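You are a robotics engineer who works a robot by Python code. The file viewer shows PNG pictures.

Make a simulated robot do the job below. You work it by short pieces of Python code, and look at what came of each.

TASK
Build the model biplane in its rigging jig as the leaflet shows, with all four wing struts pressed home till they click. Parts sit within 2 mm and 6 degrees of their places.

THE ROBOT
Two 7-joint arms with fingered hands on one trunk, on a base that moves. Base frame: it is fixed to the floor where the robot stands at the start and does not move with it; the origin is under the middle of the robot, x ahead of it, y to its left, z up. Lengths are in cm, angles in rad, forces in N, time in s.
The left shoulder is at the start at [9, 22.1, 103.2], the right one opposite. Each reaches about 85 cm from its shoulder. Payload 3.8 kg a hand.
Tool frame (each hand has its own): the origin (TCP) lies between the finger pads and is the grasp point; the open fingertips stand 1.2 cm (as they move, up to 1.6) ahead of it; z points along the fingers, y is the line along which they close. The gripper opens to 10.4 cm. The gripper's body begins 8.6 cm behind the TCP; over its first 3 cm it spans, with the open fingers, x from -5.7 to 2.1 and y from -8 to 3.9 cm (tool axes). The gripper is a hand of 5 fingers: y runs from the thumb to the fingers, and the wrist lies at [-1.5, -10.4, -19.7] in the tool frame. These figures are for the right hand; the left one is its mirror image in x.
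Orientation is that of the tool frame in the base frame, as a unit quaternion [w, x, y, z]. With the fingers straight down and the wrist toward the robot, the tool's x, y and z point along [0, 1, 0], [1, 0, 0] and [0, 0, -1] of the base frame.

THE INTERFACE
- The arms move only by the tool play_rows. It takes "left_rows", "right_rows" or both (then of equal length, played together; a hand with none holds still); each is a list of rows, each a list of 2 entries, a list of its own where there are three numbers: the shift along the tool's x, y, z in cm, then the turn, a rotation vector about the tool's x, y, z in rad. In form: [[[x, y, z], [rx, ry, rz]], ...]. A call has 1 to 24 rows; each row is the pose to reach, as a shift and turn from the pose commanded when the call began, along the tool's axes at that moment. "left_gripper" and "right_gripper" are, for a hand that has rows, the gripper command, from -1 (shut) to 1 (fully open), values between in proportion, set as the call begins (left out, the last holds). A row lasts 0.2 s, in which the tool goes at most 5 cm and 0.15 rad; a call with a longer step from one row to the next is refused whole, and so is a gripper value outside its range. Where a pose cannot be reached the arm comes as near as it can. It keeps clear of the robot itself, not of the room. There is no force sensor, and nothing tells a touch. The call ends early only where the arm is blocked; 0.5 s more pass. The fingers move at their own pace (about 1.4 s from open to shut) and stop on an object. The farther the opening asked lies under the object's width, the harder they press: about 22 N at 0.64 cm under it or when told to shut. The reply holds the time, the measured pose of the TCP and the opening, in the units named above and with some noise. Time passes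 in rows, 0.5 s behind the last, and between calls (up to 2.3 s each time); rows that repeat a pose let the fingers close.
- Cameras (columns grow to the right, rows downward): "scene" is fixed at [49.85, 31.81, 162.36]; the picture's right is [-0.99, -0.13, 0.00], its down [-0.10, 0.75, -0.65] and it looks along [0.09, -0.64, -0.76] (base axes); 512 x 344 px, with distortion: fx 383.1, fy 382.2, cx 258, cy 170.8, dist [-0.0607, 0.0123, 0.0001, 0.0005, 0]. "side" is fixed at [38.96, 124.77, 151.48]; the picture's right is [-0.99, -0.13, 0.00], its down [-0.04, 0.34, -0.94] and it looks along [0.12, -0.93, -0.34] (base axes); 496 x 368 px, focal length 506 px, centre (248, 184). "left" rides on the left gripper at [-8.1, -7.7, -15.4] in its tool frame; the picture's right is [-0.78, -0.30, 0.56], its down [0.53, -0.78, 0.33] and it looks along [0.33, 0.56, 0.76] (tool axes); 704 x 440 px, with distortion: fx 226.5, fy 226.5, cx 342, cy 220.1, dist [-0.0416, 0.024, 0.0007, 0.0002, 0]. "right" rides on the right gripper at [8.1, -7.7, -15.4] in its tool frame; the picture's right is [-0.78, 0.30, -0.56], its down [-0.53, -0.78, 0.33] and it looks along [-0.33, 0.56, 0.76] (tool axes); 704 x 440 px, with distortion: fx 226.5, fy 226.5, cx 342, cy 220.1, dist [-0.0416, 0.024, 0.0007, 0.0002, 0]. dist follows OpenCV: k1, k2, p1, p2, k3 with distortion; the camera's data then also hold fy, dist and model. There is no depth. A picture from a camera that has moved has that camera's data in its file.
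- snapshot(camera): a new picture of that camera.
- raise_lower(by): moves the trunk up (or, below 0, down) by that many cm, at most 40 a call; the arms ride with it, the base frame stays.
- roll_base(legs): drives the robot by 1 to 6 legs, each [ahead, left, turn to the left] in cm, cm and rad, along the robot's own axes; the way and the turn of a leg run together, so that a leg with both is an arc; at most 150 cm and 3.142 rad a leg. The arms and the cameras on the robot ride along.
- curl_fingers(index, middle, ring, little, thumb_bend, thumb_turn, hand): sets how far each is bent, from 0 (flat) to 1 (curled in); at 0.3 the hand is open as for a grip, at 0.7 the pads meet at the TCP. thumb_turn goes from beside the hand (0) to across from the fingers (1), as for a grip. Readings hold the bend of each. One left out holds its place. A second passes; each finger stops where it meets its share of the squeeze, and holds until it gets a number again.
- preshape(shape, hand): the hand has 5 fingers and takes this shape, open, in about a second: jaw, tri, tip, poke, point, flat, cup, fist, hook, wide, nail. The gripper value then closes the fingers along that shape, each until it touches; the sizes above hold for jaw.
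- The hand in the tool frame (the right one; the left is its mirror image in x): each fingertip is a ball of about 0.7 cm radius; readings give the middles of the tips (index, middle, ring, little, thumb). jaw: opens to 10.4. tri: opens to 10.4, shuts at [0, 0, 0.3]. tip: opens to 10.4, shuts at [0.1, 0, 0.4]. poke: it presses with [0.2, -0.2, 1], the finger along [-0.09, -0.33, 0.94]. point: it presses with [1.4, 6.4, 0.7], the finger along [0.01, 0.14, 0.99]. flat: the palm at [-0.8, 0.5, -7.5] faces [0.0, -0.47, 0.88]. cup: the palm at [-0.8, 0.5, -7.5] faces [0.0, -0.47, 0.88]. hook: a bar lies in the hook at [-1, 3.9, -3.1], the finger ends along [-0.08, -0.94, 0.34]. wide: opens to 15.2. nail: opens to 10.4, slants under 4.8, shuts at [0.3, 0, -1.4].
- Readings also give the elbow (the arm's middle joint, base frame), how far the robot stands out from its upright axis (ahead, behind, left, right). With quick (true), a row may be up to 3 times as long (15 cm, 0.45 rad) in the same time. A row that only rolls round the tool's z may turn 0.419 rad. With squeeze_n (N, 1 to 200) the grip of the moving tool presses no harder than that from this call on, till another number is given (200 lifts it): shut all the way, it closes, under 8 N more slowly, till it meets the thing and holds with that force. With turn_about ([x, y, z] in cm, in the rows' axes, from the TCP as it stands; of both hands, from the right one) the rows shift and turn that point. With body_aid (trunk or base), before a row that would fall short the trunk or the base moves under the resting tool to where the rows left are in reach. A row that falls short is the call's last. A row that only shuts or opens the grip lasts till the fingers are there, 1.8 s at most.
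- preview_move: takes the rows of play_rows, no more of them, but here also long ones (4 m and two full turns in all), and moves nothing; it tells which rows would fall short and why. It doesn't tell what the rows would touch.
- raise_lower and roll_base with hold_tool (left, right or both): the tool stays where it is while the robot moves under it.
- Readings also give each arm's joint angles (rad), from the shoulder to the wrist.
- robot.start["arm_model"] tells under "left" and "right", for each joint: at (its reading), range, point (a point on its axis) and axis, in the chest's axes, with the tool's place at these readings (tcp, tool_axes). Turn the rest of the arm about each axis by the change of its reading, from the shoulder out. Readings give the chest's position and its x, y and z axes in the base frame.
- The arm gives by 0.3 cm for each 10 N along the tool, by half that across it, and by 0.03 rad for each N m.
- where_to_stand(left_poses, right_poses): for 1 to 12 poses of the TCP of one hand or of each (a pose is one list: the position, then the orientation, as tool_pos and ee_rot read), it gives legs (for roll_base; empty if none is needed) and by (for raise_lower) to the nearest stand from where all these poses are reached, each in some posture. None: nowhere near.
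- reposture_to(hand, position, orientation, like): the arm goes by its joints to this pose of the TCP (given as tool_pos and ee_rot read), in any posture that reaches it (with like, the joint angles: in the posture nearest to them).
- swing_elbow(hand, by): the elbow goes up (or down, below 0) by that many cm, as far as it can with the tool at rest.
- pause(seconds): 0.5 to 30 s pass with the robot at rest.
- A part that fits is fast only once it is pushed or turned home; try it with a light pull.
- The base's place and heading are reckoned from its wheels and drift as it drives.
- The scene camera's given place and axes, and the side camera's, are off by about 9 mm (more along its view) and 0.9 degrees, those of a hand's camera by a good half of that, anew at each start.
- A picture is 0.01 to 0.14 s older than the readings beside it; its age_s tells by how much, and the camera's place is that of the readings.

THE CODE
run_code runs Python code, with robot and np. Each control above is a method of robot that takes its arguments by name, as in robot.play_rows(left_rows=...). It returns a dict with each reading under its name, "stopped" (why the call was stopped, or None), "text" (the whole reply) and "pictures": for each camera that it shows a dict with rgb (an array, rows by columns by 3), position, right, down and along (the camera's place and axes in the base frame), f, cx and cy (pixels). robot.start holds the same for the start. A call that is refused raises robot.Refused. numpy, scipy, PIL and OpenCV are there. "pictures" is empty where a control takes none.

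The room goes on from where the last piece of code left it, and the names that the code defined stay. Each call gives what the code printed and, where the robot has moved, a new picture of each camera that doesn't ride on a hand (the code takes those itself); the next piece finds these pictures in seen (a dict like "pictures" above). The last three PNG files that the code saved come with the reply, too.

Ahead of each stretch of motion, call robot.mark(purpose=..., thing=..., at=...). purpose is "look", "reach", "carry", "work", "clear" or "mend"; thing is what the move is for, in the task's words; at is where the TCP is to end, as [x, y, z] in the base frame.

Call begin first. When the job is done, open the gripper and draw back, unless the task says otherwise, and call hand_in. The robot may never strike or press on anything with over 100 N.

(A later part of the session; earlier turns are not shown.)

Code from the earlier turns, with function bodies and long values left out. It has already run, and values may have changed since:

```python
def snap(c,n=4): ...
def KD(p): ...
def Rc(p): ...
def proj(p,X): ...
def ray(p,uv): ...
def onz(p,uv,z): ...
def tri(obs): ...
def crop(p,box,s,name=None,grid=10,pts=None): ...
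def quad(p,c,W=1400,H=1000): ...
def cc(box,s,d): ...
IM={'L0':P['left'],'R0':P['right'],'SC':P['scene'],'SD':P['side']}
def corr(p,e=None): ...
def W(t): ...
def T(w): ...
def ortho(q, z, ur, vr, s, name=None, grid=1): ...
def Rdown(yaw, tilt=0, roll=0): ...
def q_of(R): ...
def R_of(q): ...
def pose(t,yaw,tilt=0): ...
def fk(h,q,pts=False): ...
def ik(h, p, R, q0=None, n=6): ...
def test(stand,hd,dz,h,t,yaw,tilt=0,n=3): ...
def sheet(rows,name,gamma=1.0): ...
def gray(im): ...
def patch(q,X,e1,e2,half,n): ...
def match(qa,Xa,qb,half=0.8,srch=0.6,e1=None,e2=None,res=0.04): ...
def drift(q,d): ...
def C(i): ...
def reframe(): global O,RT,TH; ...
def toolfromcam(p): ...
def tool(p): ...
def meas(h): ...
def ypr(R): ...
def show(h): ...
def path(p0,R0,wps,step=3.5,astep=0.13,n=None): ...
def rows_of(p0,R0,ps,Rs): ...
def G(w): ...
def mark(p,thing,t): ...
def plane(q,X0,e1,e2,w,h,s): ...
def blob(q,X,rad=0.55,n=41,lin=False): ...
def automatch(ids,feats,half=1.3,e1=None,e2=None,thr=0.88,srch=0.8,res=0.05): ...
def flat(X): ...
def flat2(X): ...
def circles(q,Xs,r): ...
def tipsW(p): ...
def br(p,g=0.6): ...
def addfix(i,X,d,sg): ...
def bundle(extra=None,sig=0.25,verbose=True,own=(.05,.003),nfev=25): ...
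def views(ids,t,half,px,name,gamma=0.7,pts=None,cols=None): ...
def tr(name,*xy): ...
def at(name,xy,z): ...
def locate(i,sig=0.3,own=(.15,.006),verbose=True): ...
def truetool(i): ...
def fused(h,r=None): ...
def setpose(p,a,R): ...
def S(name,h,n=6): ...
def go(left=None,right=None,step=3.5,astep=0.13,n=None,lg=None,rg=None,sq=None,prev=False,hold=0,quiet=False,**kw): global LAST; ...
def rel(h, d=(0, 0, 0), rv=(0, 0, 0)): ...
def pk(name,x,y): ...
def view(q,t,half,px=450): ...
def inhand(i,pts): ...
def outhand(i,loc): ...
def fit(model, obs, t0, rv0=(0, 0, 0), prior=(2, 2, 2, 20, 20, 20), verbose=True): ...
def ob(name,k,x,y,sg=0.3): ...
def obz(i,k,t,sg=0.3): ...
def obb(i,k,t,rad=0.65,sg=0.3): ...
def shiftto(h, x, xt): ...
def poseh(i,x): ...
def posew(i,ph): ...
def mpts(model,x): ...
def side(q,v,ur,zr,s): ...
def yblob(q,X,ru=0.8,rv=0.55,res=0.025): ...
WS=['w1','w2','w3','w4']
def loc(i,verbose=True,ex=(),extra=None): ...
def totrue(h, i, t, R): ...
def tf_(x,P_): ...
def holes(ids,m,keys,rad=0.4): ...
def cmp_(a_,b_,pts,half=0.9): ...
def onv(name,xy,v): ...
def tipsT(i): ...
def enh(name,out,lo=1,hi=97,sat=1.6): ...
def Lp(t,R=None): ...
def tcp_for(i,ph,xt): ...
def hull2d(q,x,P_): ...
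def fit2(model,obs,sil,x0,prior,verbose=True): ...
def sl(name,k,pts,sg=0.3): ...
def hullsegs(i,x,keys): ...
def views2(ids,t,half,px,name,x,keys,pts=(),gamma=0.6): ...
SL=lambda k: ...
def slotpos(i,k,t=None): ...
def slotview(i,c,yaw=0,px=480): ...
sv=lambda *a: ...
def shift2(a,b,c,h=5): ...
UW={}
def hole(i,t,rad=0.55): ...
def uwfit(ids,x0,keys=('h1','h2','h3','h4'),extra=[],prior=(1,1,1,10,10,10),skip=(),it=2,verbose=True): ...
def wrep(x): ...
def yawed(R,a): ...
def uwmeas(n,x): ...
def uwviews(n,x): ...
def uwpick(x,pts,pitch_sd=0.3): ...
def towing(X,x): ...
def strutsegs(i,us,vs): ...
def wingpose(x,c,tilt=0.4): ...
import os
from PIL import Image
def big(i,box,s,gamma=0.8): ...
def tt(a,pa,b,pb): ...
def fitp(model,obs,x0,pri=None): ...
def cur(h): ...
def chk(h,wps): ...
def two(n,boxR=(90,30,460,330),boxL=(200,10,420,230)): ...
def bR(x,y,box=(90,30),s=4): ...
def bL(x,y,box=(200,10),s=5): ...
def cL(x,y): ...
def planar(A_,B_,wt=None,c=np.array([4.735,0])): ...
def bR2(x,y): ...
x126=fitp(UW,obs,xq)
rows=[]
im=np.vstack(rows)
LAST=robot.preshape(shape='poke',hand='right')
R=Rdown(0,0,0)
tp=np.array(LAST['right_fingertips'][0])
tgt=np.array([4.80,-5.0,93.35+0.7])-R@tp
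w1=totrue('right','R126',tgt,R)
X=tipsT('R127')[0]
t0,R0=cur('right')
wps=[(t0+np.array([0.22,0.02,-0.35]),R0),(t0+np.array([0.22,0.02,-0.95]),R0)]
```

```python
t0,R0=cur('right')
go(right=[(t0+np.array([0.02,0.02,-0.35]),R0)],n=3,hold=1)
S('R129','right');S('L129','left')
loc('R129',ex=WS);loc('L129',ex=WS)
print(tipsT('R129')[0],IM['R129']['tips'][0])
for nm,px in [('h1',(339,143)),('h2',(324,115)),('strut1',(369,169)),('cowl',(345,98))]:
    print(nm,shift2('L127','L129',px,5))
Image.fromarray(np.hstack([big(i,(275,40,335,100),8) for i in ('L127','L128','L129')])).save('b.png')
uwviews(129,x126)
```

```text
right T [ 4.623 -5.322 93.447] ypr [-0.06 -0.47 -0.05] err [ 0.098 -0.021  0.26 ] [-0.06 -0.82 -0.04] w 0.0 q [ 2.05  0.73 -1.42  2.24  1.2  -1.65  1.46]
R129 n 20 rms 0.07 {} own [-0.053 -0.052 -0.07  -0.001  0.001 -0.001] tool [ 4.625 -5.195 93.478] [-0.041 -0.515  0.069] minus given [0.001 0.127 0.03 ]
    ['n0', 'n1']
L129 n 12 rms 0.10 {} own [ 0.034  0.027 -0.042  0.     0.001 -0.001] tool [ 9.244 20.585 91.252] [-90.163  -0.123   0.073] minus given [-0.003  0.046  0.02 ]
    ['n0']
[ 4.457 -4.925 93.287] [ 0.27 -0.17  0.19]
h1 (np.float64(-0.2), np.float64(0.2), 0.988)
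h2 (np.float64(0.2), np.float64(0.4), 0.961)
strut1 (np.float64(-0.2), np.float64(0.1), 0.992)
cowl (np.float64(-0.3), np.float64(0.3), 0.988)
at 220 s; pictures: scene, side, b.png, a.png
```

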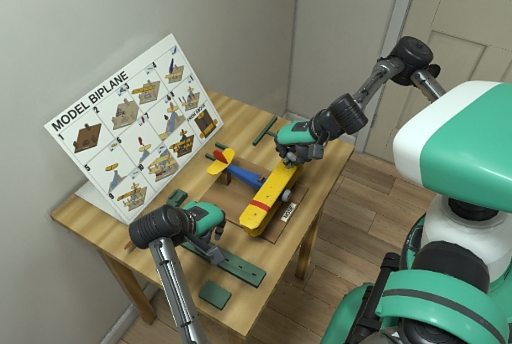

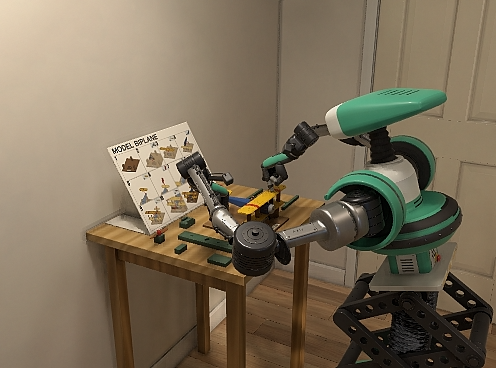

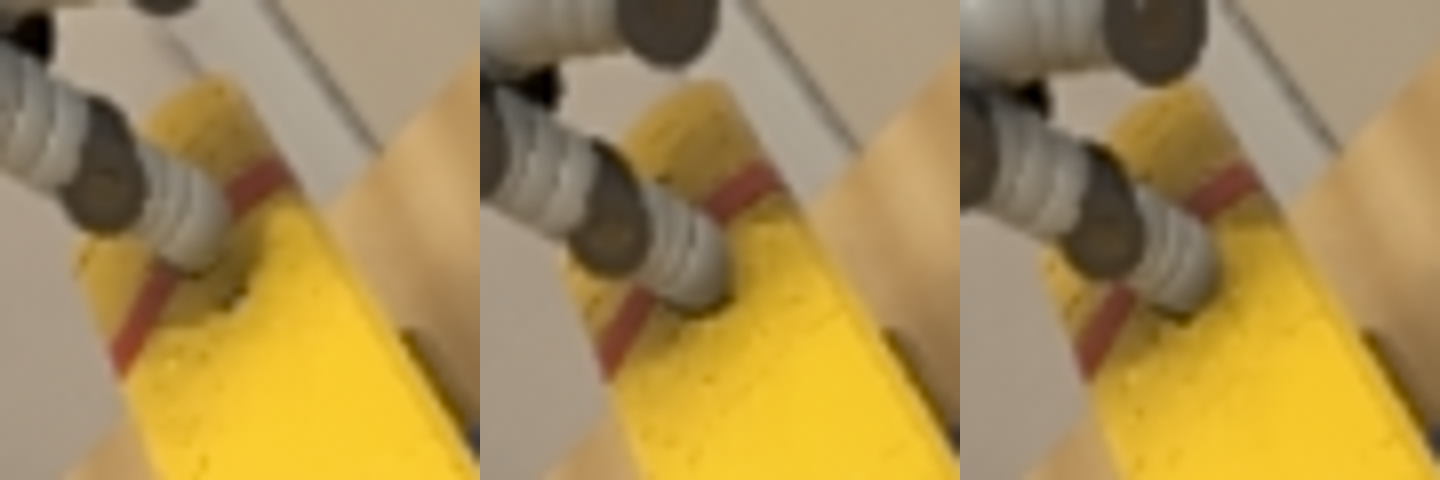

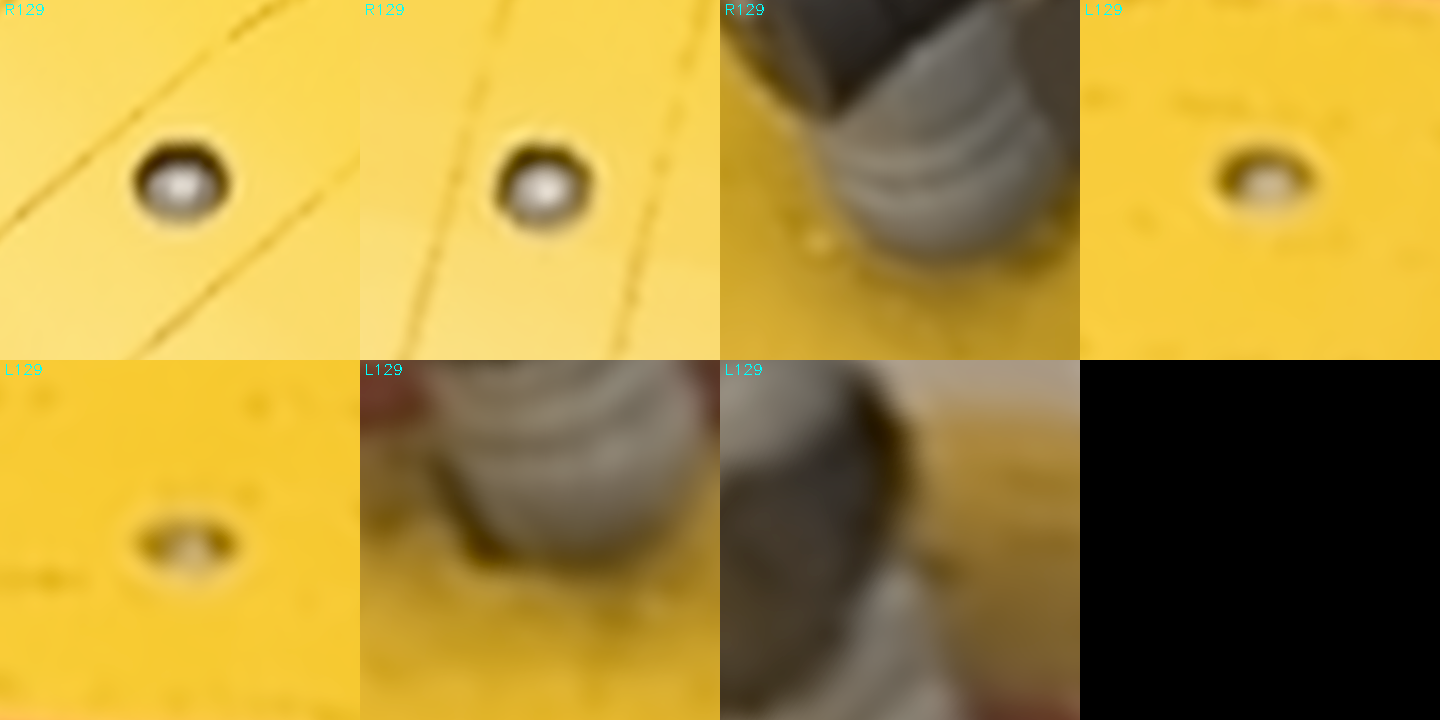

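```python
t0,R0=cur('right')
wps=[(t0+np.array([0,0,1.0]),R0),(t0+np.array([-0.3,-0.5,4.0]),R0)]
mark('clear','upper wing',wps[-1][0])
go(right=wps,step=1.2,hold=1)
S('R130','right',n=10);S('L130','left',n=10)
loc('R130',ex=WS);loc('L130',ex=WS)
x130p=x126.copy();x130p[2]=92.61;x130p[3]=0
rows=[]
for h in ('h1','h2','h3','h4'):
    X=tf_(x130p,UW[h])
    views(['R130','L130','R126b','L126b'],X,0.55,300,'t.png',cols=4)
    rows.append(np.array(Image.open('t.png').convert('RGB')))
im=np.vstack(rows)
for k in range(4):
    im[150+300*k,::6]=(0,255,255); im[::6,150+300*k]=(0,255,255)
Image.fromarray(im).save('b.png'); os.remove('t.png')
uwviews(130,x130p)
```

```text
right T [ 4.386 -5.846 97.24 ] ypr [-0.05 -0.2   0.02] err [ 0.16  -0.044  0.053] [ 0.01 -0.54 -0.03] w 0.0 q [ 2.09  0.74 -1.35  2.2   1.29 -1.7   1.41]
R130 n 24 rms 0.09 {} own [-0.046 -0.047 -0.016 -0.001  0.     0.   ] tool [ 4.407 -5.771 97.242] [-0.019 -0.209  0.038] minus given [0.022 0.074 0.002]
    ['n0', 'n1']
L130 n 12 rms 0.09 {} own [ 0.03   0.035 -0.04   0.     0.001 -0.001] tool [ 9.285 20.573 91.249] [-90.146  -0.121   0.059] minus given [0.007 0.054 0.017]
    ['n0']
at 221 s; pictures: scene, side, b.png, a.png
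```

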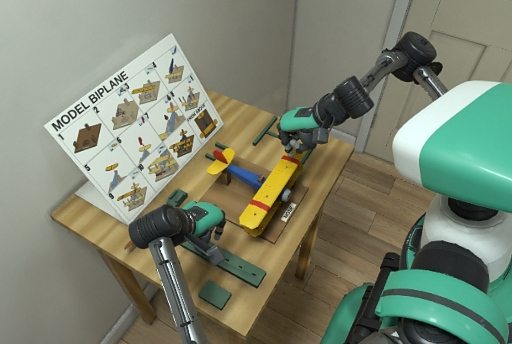

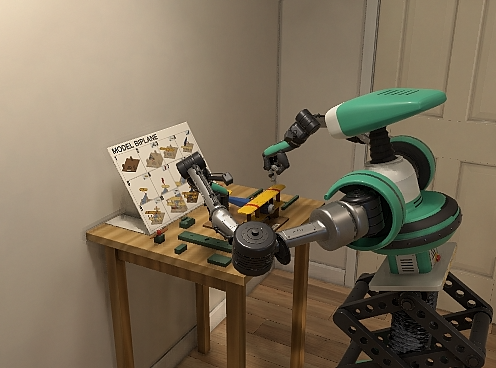

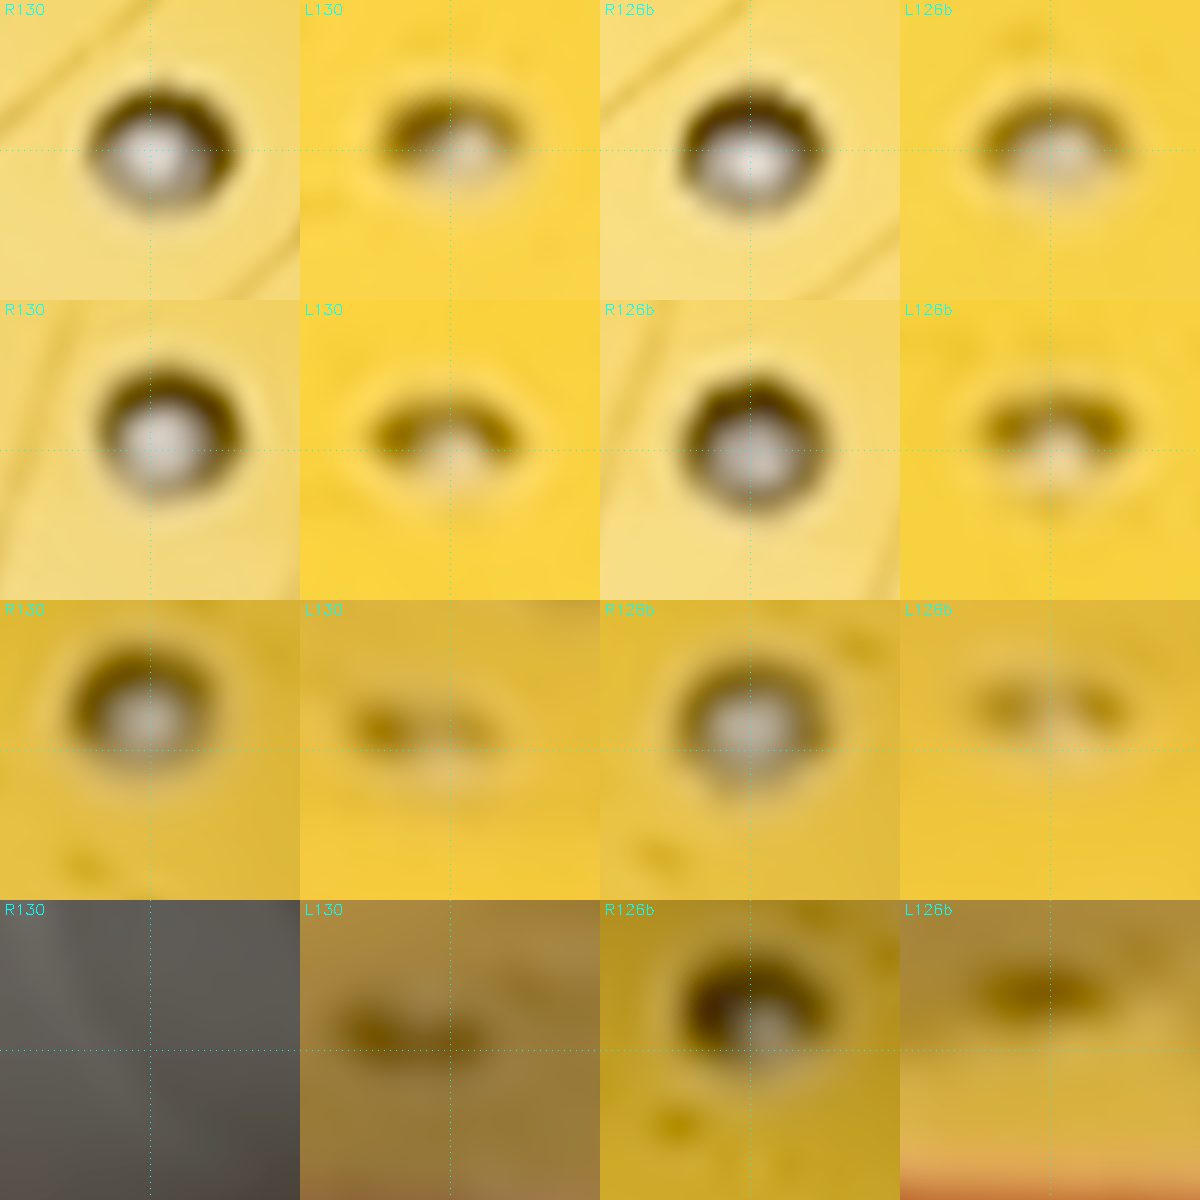

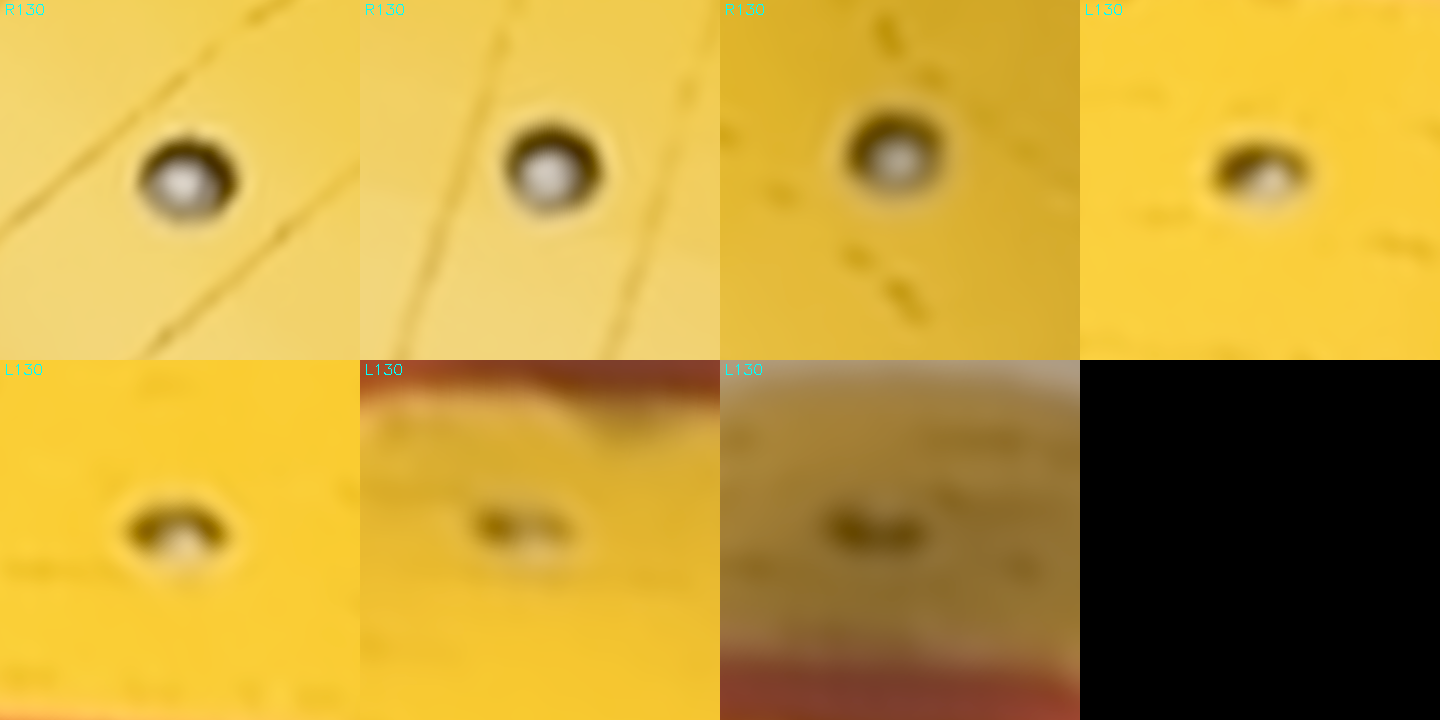

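```python
x130=uwpick(x130p,[(189,180),(553,169),(896,155),(1261,176),(177,537),(524,530),(875,531)],pitch_sd=0.5)
Image.fromarray(np.hstack([big(i,(275,40,335,100),8) for i in ('L126b','L129','L130')])).save('b.png')
for nm,px in [('h1',(339,143)),('h2',(324,115)),('h3',(304,77)),('stripe',(309,61)),('fartip',(302,51)),('strut1',(369,169)),('cowl',(345,98)),('NOSE',(375,127)),('lowLE',(326,83))]:
    print(nm,shift2('L126b','L130',px,5))
print(np.ravel(proj(C('L130'),W(np.array([3,-8,92.3]))))-np.ravel(proj(C('L130'),W(np.array([3,-8,92.4])))))
```

```text
h1 ri [0.05 0.18] h2 ri [-0.21  0.21] h3 ri [-0.3  -0.09] h1 le [-0.25  0.01] h2 le [-0.36 -0.  ] h3 le [-0.06  0.09] h4 le [-0.03 -0.09] 
pose [ 4.863 -0.039 92.636 -0.097  0.566  0.621] sd [0.01  0.01  0.013 0.088 0.5   0.068]
holes [[4.75, 10.46, 92.618], [4.809, 4.961, 92.627], [4.918, -5.039, 92.644], [4.977, -10.538, 92.653]] TE-up deg -0.57 h1-end up deg -0.09
h1 (np.float64(0.0), np.float64(0.0), 0.975)
h2 (np.float64(0.0), np.float64(0.3), 0.968)
h3 (np.float64(0.1), np.float64(1.1), 0.909)
stripe (np.float64(0.2), np.float64(1.3), 0.881)
fartip (np.float64(0.5), np.float64(1.7), 0.937)
strut1 (np.float64(0.0), np.float64(-0.2), 0.992)
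cowl (np.float64(0.0), np.float64(0.1), 0.996)
NOSE (np.float64(0.0), np.float64(0.0), 0.998)
lowLE (np.float64(-0.2), np.float64(0.7), 0.996)
[0.472 0.611]
at 221 s; pictures: b.png
```

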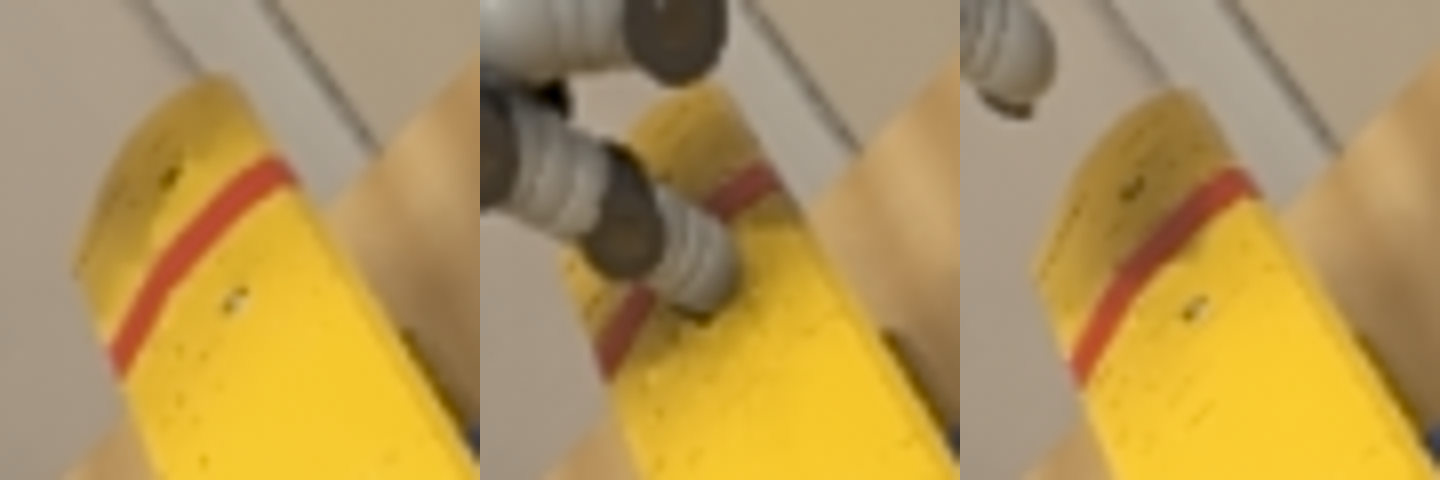

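```python
Xp=np.array([27.87,24.99,84.8])
vis=[]
for i in IM:
    if i[0] not in 'RL': continue
    try:
        c=C(i); p=np.ravel(proj(c,W(Xp))); dv=W(Xp)-c['position']; d=np.linalg.norm(dv)
        if dv@c['along']>0.3*d and 10<p[0]<694 and 10<p[1]<430: vis.append((round(d,1),i,np.round(p).tolist(),np.round(T(c['position']),1).tolist()))
    except Exception as e: pass
vis.sort()
for v in vis[:70]: print(v)
```

```text
(np.float64(21.8), 'L32', [300.0, 372.0], [12.8, 26.5, 100.5])
(np.float64(21.9), 'L33', [300.0, 375.0], [12.7, 26.3, 100.6])
(np.float64(26.1), 'L29', [343.0, 363.0], [13.0, 26.2, 106.3])
(np.float64(26.1), 'L30', [343.0, 363.0], [13.0, 26.1, 106.3])
(np.float64(26.1), 'L40', [243.0, 394.0], [6.5, 26.5, 99.8])
(np.float64(26.2), 'L22', [342.0, 363.0], [12.9, 26.2, 106.3])
(np.float64(26.2), 'L23', [343.0, 363.0], [13.0, 26.2, 106.3])
(np.float64(26.2), 'L24', [343.0, 363.0], [12.9, 26.2, 106.3])
(np.float64(26.2), 'L25', [343.0, 363.0], [13.0, 26.2, 106.3])
(np.float64(26.2), 'L26', [343.0, 363.0], [13.0, 26.2, 106.3])
(np.float64(26.2), 'L27', [343.0, 363.0], [13.0, 26.2, 106.3])
(np.float64(26.2), 'L28', [343.0, 363.0], [13.0, 26.2, 106.3])
(np.float64(26.2), 'L31', [342.0, 363.0], [12.9, 26.2, 106.3])
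(np.float64(26.2), 'L41', [241.0, 400.0], [6.4, 26.1, 99.8])
(np.float64(29.0), 'L3', [256.0, 324.0], [20.3, 3.1, 102.2])
(np.float64(29.3), 'L4', [255.0, 324.0], [20.2, 2.9, 102.3])
(np.float64(30.4), 'R26', [103.0, 58.0], [12.9, 8.5, 105.5])
(np.float64(30.8), 'L47', [238.0, 402.0], [2.4, 26.3, 102.1])
(np.float64(30.9), 'L46', [237.0, 404.0], [2.3, 26.2, 102.1])
(np.float64(31.1), 'L39', [302.0, 382.0], [6.4, 26.1, 107.3])
(np.float64(32.2), 'R31', [126.0, 98.0], [13.3, 5.8, 106.1])
(np.float64(32.3), 'R28', [128.0, 103.0], [13.4, 5.9, 106.5])
(np.float64(32.3), 'R30', [126.0, 99.0], [13.3, 5.8, 106.2])
(np.float64(32.4), 'R29', [127.0, 101.0], [13.3, 5.8, 106.4])
(np.float64(32.7), 'R27', [130.0, 108.0], [13.5, 5.5, 106.8])
(np.float64(33.3), 'L16', [210.0, 329.0], [0.0, 34.4, 100.4])
(np.float64(33.3), 'L17', [210.0, 329.0], [-0.0, 34.3, 100.4])
(np.float64(33.9), 'L2', [292.0, 317.0], [19.1, 2.5, 108.7])
(np.float64(34.4), 'L100', [263.0, 379.0], [1.2, 28.0, 106.3])
(np.float64(34.4), 'L104', [263.0, 379.0], [1.2, 27.9, 106.3])
(np.float64(34.4), 'L105', [263.0, 379.0], [1.2, 27.9, 106.3])
(np.float64(34.4), 'L107', [263.0, 379.0], [1.2, 27.9, 106.3])
(np.float64(34.4), 'L108', [263.0, 379.0], [1.2, 27.9, 106.3])
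(np.float64(34.4), 'L109', [263.0, 379.0], [1.2, 27.9, 106.3])
(np.float64(34.4), 'L110', [263.0, 379.0], [1.1, 27.9, 106.3])
(np.float64(34.4), 'L111', [263.0, 379.0], [1.2, 28.0, 106.3])
(np.float64(34.4), 'L112', [263.0, 379.0], [1.2, 28.0, 106.3])
(np.float64(34.4), 'L113', [263.0, 379.0], [1.1, 28.0, 106.3])
(np.float64(34.4), 'L114', [264.0, 379.0], [1.2, 27.9, 106.4])
(np.float64(34.4), 'L116', [263.0, 379.0], [1.2, 27.9, 106.3])
(np.float64(34.4), 'L117', [263.0, 379.0], [1.1, 28.0, 106.3])
(np.float64(34.4), 'L118', [263.0, 379.0], [1.2, 27.9, 106.3])
(np.float64(34.4), 'L119', [263.0, 379.0], [1.2, 27.9, 106.3])
(np.float64(34.4), 'L120', [263.0, 379.0], [1.2, 27.9, 106.3])
(np.float64(34.4), 'L121', [263.0, 379.0], [1.2, 28.0, 106.3])
(np.float64(34.4), 'L122', [263.0, 379.0], [1.2, 27.9, 106.3])
(np.float64(34.4), 'L123', [263.0, 379.0], [1.2, 28.0, 106.3])
(np.float64(34.4), 'L124', [263.0, 379.0], [1.2, 28.0, 106.3])
(np.float64(34.4), 'L125', [263.0, 379.0], [1.2, 28.0, 106.3])
(np.float64(34.4), 'L126', [263.0, 379.0], [1.2, 28.0, 106.3])
(np.float64(34.4), 'L126b', [263.0, 379.0], [1.2, 28.0, 106.3])
(np.float64(34.4), 'L127', [263.0, 379.0], [1.2, 28.0, 106.3])
(np.float64(34.4), 'L128', [263.0, 379.0], [1.2, 28.0, 106.3])
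(np.float64(34.4), 'L129', [263.0, 379.0], [1.1, 28.0, 106.3])
(np.float64(34.4), 'L130', [263.0, 379.0], [1.2, 27.9, 106.3])
(np.float64(34.4), 'L97', [263.0, 378.0], [1.2, 28.0, 106.3])
(np.float64(34.6), 'L58', [206.0, 365.0], [-2.3, 25.9, 101.6])
(np.float64(34.6), 'L59', [206.0, 365.0], [-2.3, 25.9, 101.6])
(np.float64(34.8), 'L57', [207.0, 365.0], [-2.4, 25.9, 101.8])
(np.float64(36.2), 'L56', [233.0, 364.0], [-2.2, 25.9, 104.9])
(np.float64(37.7), 'L69', [191.0, 366.0], [-5.8, 25.9, 101.7])
(np.float64(37.7), 'L69b', [191.0, 366.0], [-5.8, 25.9, 101.7])
(np.float64(37.7), 'L70', [191.0, 366.0], [-5.8, 25.9, 101.7])
(np.float64(37.8), 'L68', [190.0, 365.0], [-6.0, 26.0, 101.6])
(np.float64(37.9), 'L8', [267.0, 368.0], [-1.1, 29.3, 108.8])
(np.float64(38.0), 'L11', [266.0, 367.0], [-1.2, 29.4, 108.8])
(np.float64(38.0), 'L12', [266.0, 367.0], [-1.2, 29.4, 108.8])
(np.float64(38.0), 'L13', [266.0, 367.0], [-1.2, 29.4, 108.9])
(np.float64(38.0), 'L15', [266.0, 367.0], [-1.2, 29.4, 108.9])
(np.float64(38.0), 'L9', [266.0, 367.0], [-1.2, 29.4, 108.9])
at 221 s; pictures: none, as the robot has not moved
```

```python
views(['L32','L40','L3','R26','L16','L58'],Xp,5.0,480,'a.png',cols=3)
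views(['L32','L40','L3','R26','L16','L58'],Xp,2.0,480,'b.png',cols=3)
# leaflet step 10: find best views
def leaf(v,z): return np.array([32.575+0.577*(z-82.25),v,z])
best=[]
Xl=leaf(4,86.5)
for i in IM:
    if i[0] not in 'RL': continue
    try:
        c=C(i); p=np.ravel(proj(c,W(Xl))); dv=W(Xl)-c['position']; d=np.linalg.norm(dv)
        if dv@c['along']>0.3*d and 30<p[0]<674 and 30<p[1]<410: best.append((round(d,1),i,np.round(p).tolist()))
    except Exception as e: pass
best.sort(); print(best[:14])
views([b[1] for b in best[:6]],Xl,6,480,'c.png',cols=3)
```

```text
[(np.float64(18.3), 'R24', [368.0, 149.0]), (np.float64(18.6), 'R23', [358.0, 157.0]), (np.float64(19.3), 'R25', [347.0, 168.0]), (np.float64(21.6), 'L3', [382.0, 156.0]), (np.float64(21.7), 'L4', [380.0, 158.0]), (np.float64(25.5), 'R22', [308.0, 207.0]), (np.float64(27.3), 'L2', [397.0, 183.0]), (np.float64(29.4), 'R30', [342.0, 155.0]), (np.float64(29.4), 'R31', [342.0, 154.0]), (np.float64(29.5), 'R26', [339.0, 153.0]), (np.float64(29.5), 'R28', [342.0, 157.0]), (np.float64(29.6), 'R27', [341.0, 158.0]), (np.float64(29.6), 'R29', [342.0, 156.0]), (np.float64(30.5), 'L37', [286.0, 364.0])]
at 221 s; pictures: a.png, b.png, c.png
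```

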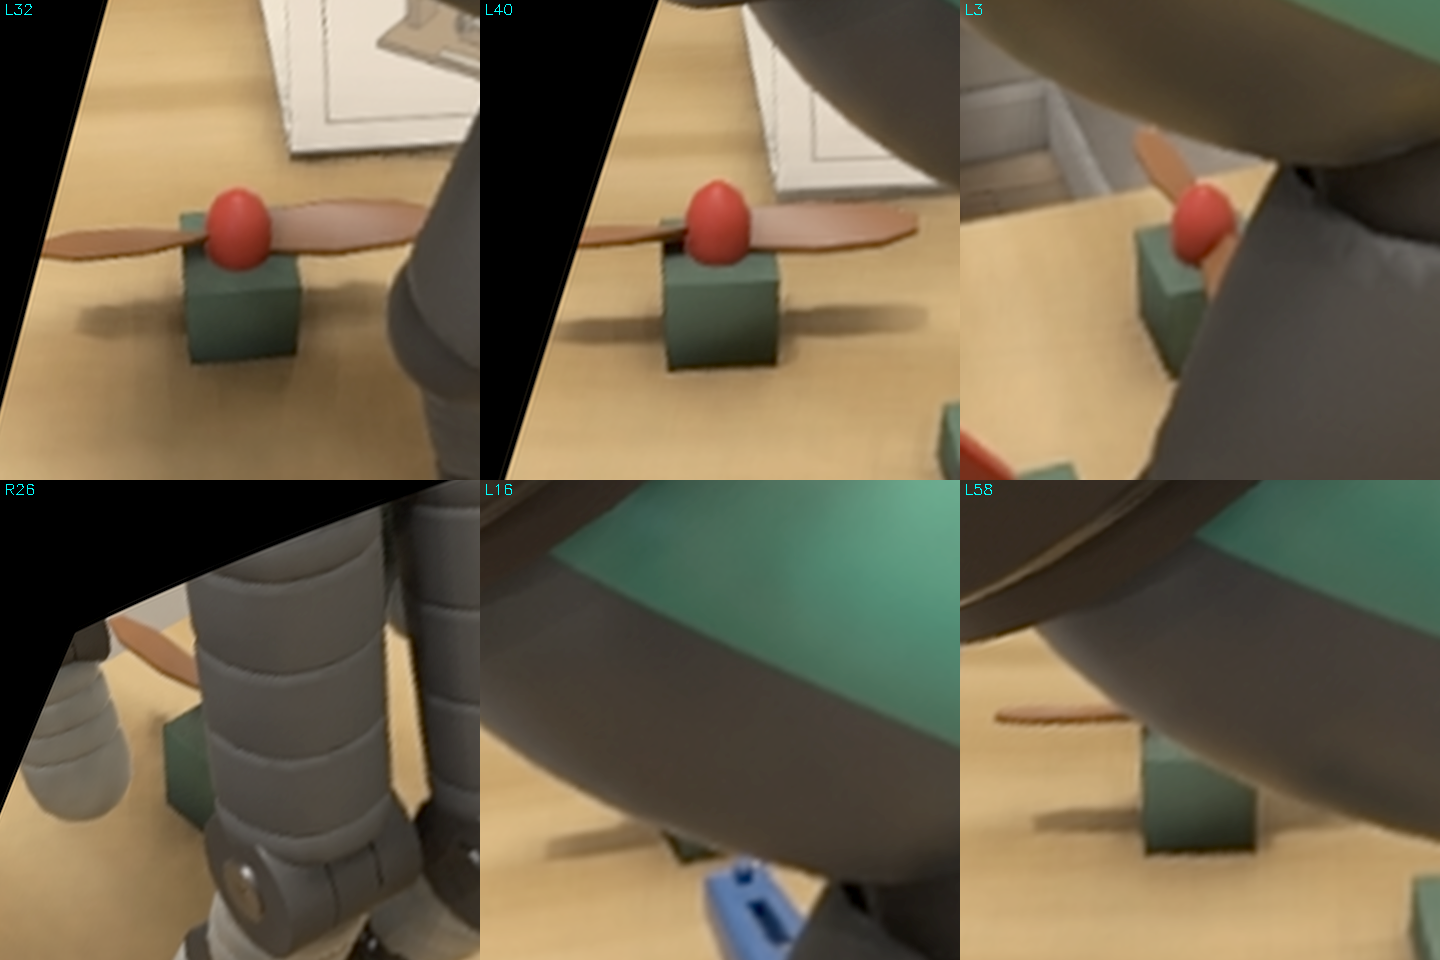

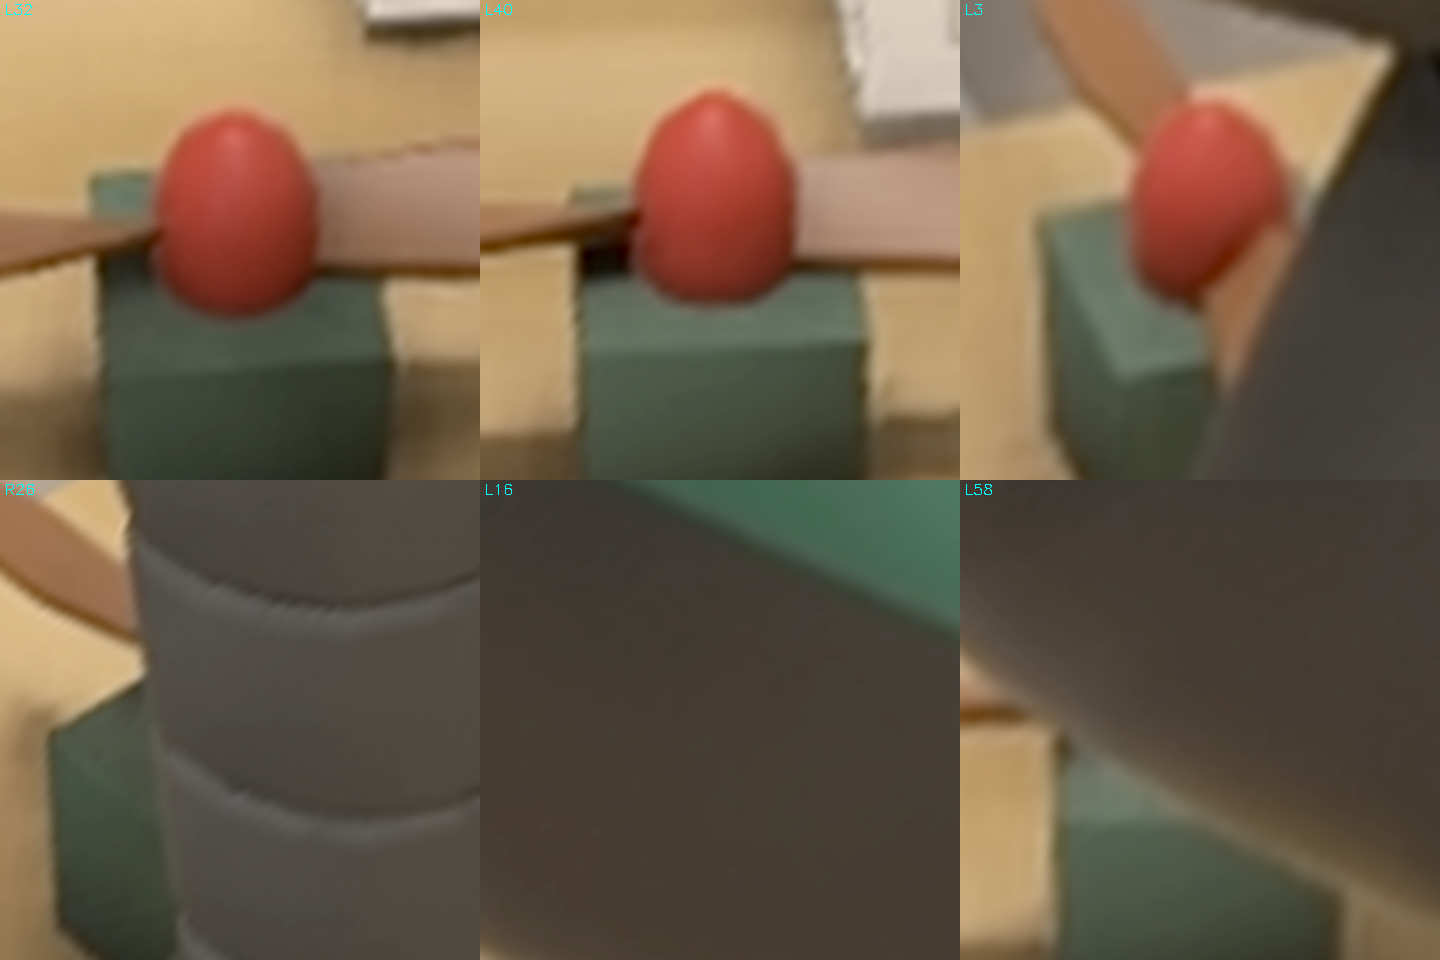

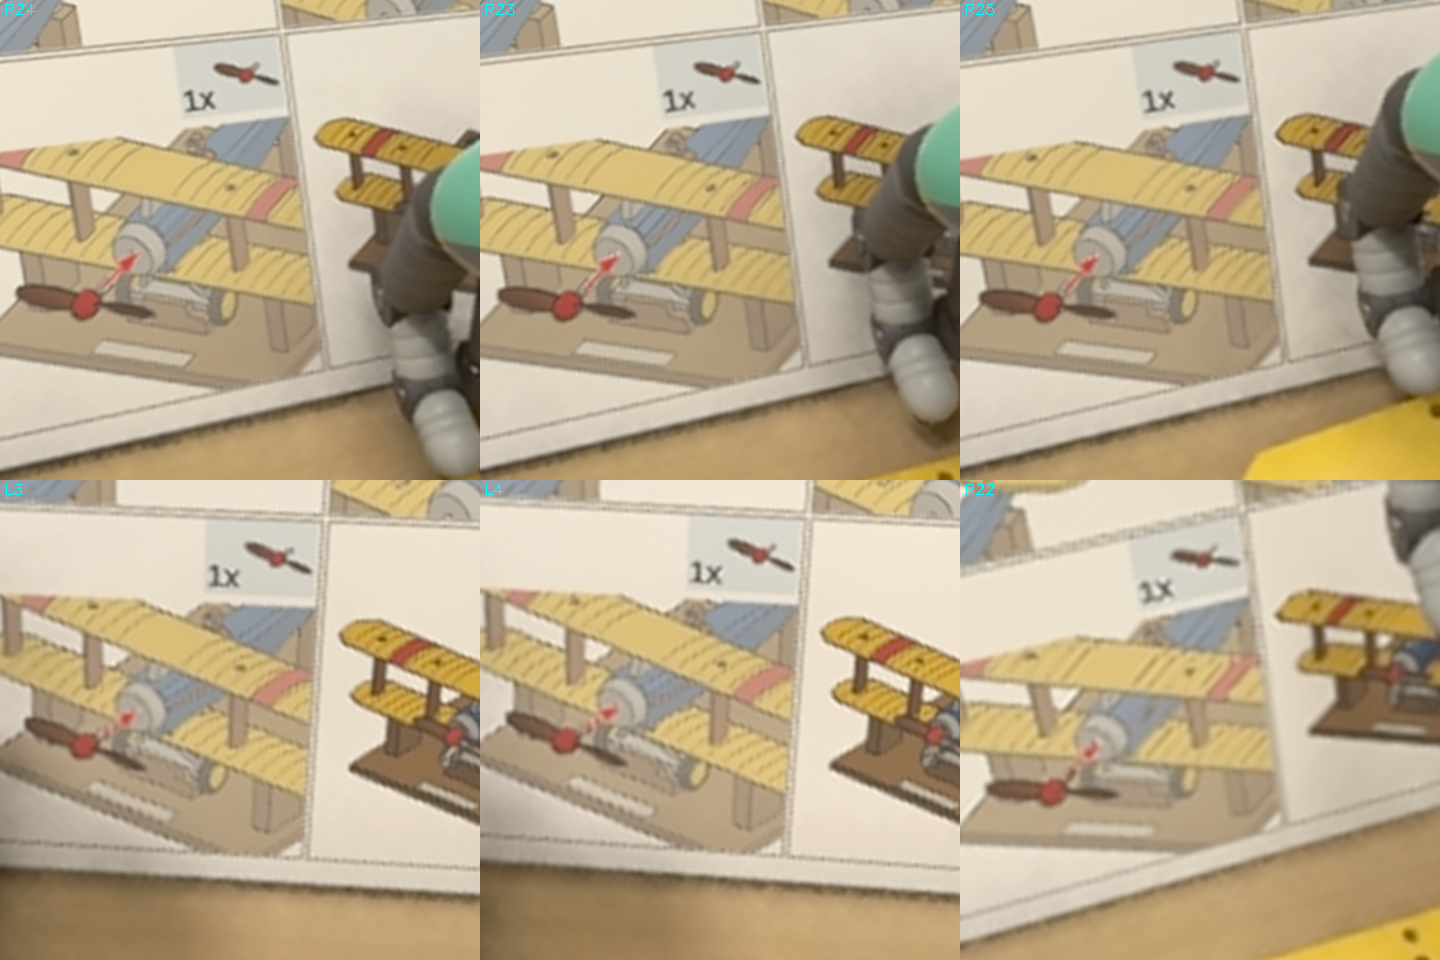

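```python
ids=['L32','L40','L3','L130','R120','R130','R126','R31','R107']
ok=[]
for i in ids:
    c=C(i); p=np.ravel(proj(c,W(Xp))); print(i,np.round(p),np.round(T(c['position']),1))
views(['L32','L40','L3','L130','R120','R130'],np.array([27.87,24.99,84.3]),2.6,480,'a.png',cols=3)
views(['L32','L40','L3','L130','R120','R130'],np.array([27.87,24.99,84.9]),5.5,480,'b.png',cols=3)
```

```text
L32 [300. 372.] [ 12.8  26.5 100.5]
L40 [243. 394.] [ 6.5 26.5 99.8]
L3 [256. 324.] [ 20.3   3.1 102.2]
L130 [263. 379.] [  1.2  27.9 106.3]
R120 [213.  36.] [  3.3  -1.  111.4]
R130 [171.  30.] [ -3.    2.6 112.6]
R126 [167.  29.] [ -2.3   2.5 112.3]
R31 [126.  98.] [ 13.3   5.8 106.1]
R107 [196.  57.] [ -3.4   4.7 109.4]
at 221 s; pictures: a.png, b.png
```

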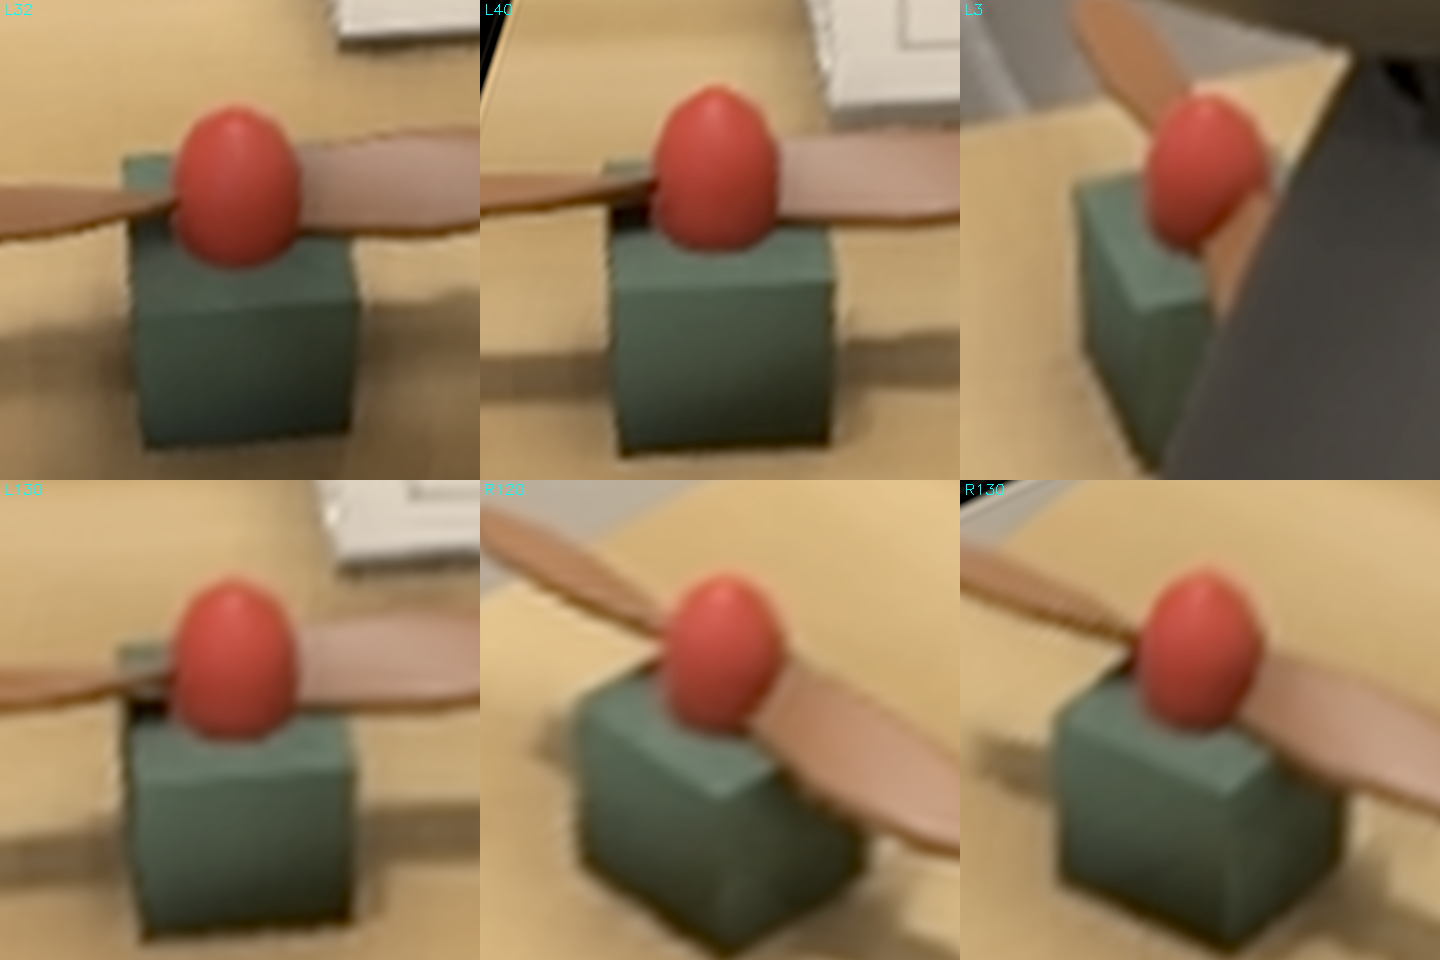

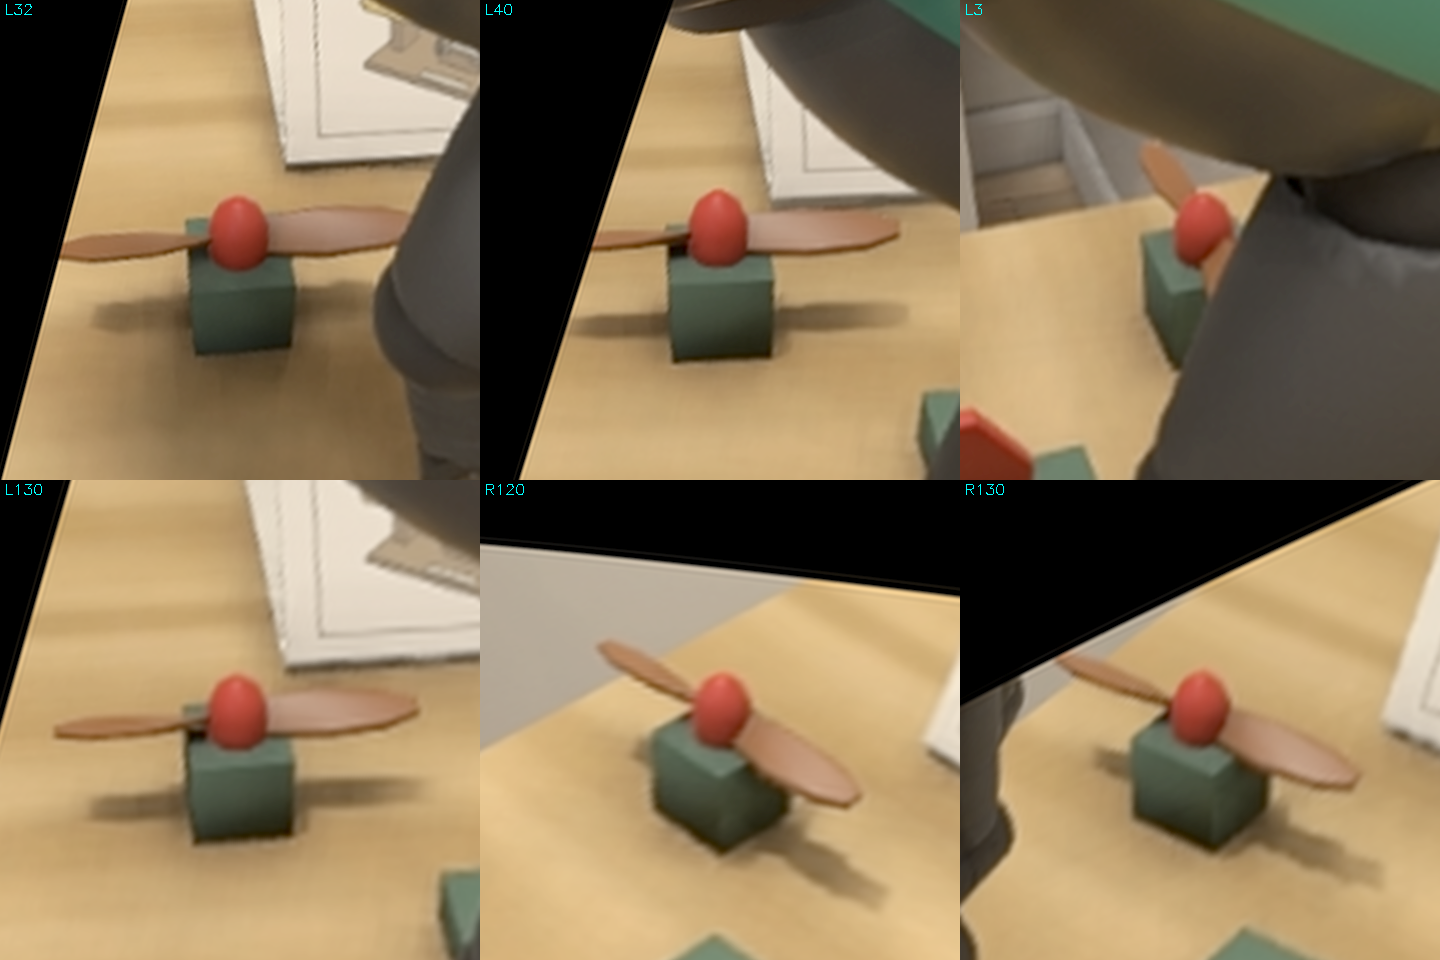

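```python
print('tip',tr('a.png',(237,106),(717,85),(1208,92),(235,577),(726,571),(1205,567)))
print('block near-right top',tr('a.png',(359,299),(833,280),(1144,307),(354,765),(720,796),(1226,793)))
print('block near-left top',tr('a.png',(137,317),(614,290),(1074,188),(130,783),(576,708),(1056,718)))
print('block near-right bot',tr('a.png',(352,430),(830,445),(352,921),(724,956),(1228,952)))
print('blade L',tr('b.png',(1143,144),(55,732),(601,645),(1062,660)))
print('blade R',tr('b.png',(899,228),(417,707),(857,799),(1357,779)))
print('far-left top',tr('a.png',(124,158),(606,163),(118,646)))
```

```text
tip (array([27.975, 25.018, 86.204]), np.float64(0.4))
block near-right top (array([26.828, 23.878, 84.454]), np.float64(0.6))
block near-left top (array([26.839, 26.194, 84.397]), np.float64(0.8))
block near-right bot (array([26.811, 23.852, 82.238]), np.float64(0.4))
blade L (array([27.832, 29.15 , 84.952]), np.float64(1.1))
blade R (array([28.012, 20.833, 84.918]), np.float64(0.7))
far-left top (array([28.9  , 26.192, 84.647]), np.float64(0.3))
at 221 s; pictures: none, as the robot has not moved
```

```python
am=robot.start['arm_model']['left']
print({k:(v if k!='joints' else [(j['range']) for j in v]) for k,v in am.items()} if isinstance(am,dict) else am)
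print(LAST['text'])
print(T(np.array(LAST['chest position'])) if 'chest position' in LAST else [k for k in LAST])
```

```text
{'at': [2.10068, 0.16755, -1.03603, 1.60326, 1.14703, -2.0101, 1.23098], 'range': [[-1.15192, 2.96706], [-0.40143, 2.56563], [-2.56563, 2.56563], [0.03491, 2.51327], [-2.86234, 2.86234], [-2.00713, 2.00713], [-3.00197, 3.00197]], 'point': [[3.97, 15.22, 0.02], [3.97, 22.12, 0.02], [11.42, 23.58, 4.38], [28.41, 24.48, 16.09], [29.22, 15.94, 22.82], [25.62, -3.09, 33.88], [30.04, -3.09, 30.6]], 'axis': [[0.0, -1.0, 0.0001], [-0.5056, 0.0001, 0.8628], [-0.8507, -0.1668, -0.4985], [0.5083, -0.5026, -0.6993], [0.1615, 0.8532, -0.4959], [-0.5621, -0.3335, -0.7568], [-0.8028, 0.0, 0.5962]], 'slides': [False, False, False, False, False, False, False], 'tcp': [41.21, -4.59, 17.9], 'tool_axes': [[0.0, 1.0, -0.0001], [0.9593, 0.0001, 0.2824], [0.2824, -0.0001, -0.9593]]}
clock: 221.2
left_tool_pos: [64.06, -7.18, 91.31]
left_ee_rot: [0.001, 0.983, -0.185, 0.0]
left_grip_width: 2.23
left_shape: tip
left_bend: [0.6, 0.93, 0.95, 0.96, 0.61, 1.0]
left_fingertips: [[0.01, 1.92, 0.43], [0.8, -0.36, -4.72], [2.47, -0.71, -5.56], [3.61, -0.9, -6.35], [0.01, -1.98, 0.3]]
left_joint angles: [1.593, 1.047, -1.018, 1.712, 1.997, -1.506, -0.881]
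left_elbow: [49.66, 26.36, 100.43]
right_tool_pos: [49.91, -29.99, 97.25]
right_ee_rot: [0.001, 0.825, 0.565, 0.001]
right_grip_width: 0.0
right_shape: poke
right_bend: [0.71, 0.93, 0.95, 0.96, 1.0, 1.0]
right_fingertips: [[0.24, 0.08, 0.27], [-0.89, -0.42, -4.66], [-2.5, -0.74, -5.46], [-3.8, -0.92, -6.16], [0.59, -0.31, -4.06]]
right_joint angles: [2.094, 0.735, -1.346, 2.201, 1.292, -1.696, 1.41]
right_elbow: [23.89, -55.44, 109.43]
right joints allow a turn about the tool's z of: [2.269, -3.84]
trunk travel left (down, up): [-12.5, 33.1]
robot x, y, heading: [8.93, -7.22, -0.376]
stands out: [57.9, 38.7, 53.7, 45.4]
chest position: [13.86, -9.08, 104.3]
chest axes: [[0.8926, -0.3518, -0.2822], [0.3666, 0.9304, 0.0], [0.2625, -0.1034, 0.9594]]
[-36.869   0.588 104.3  ]
at 221 s; pictures: none, as the robot has not moved
```

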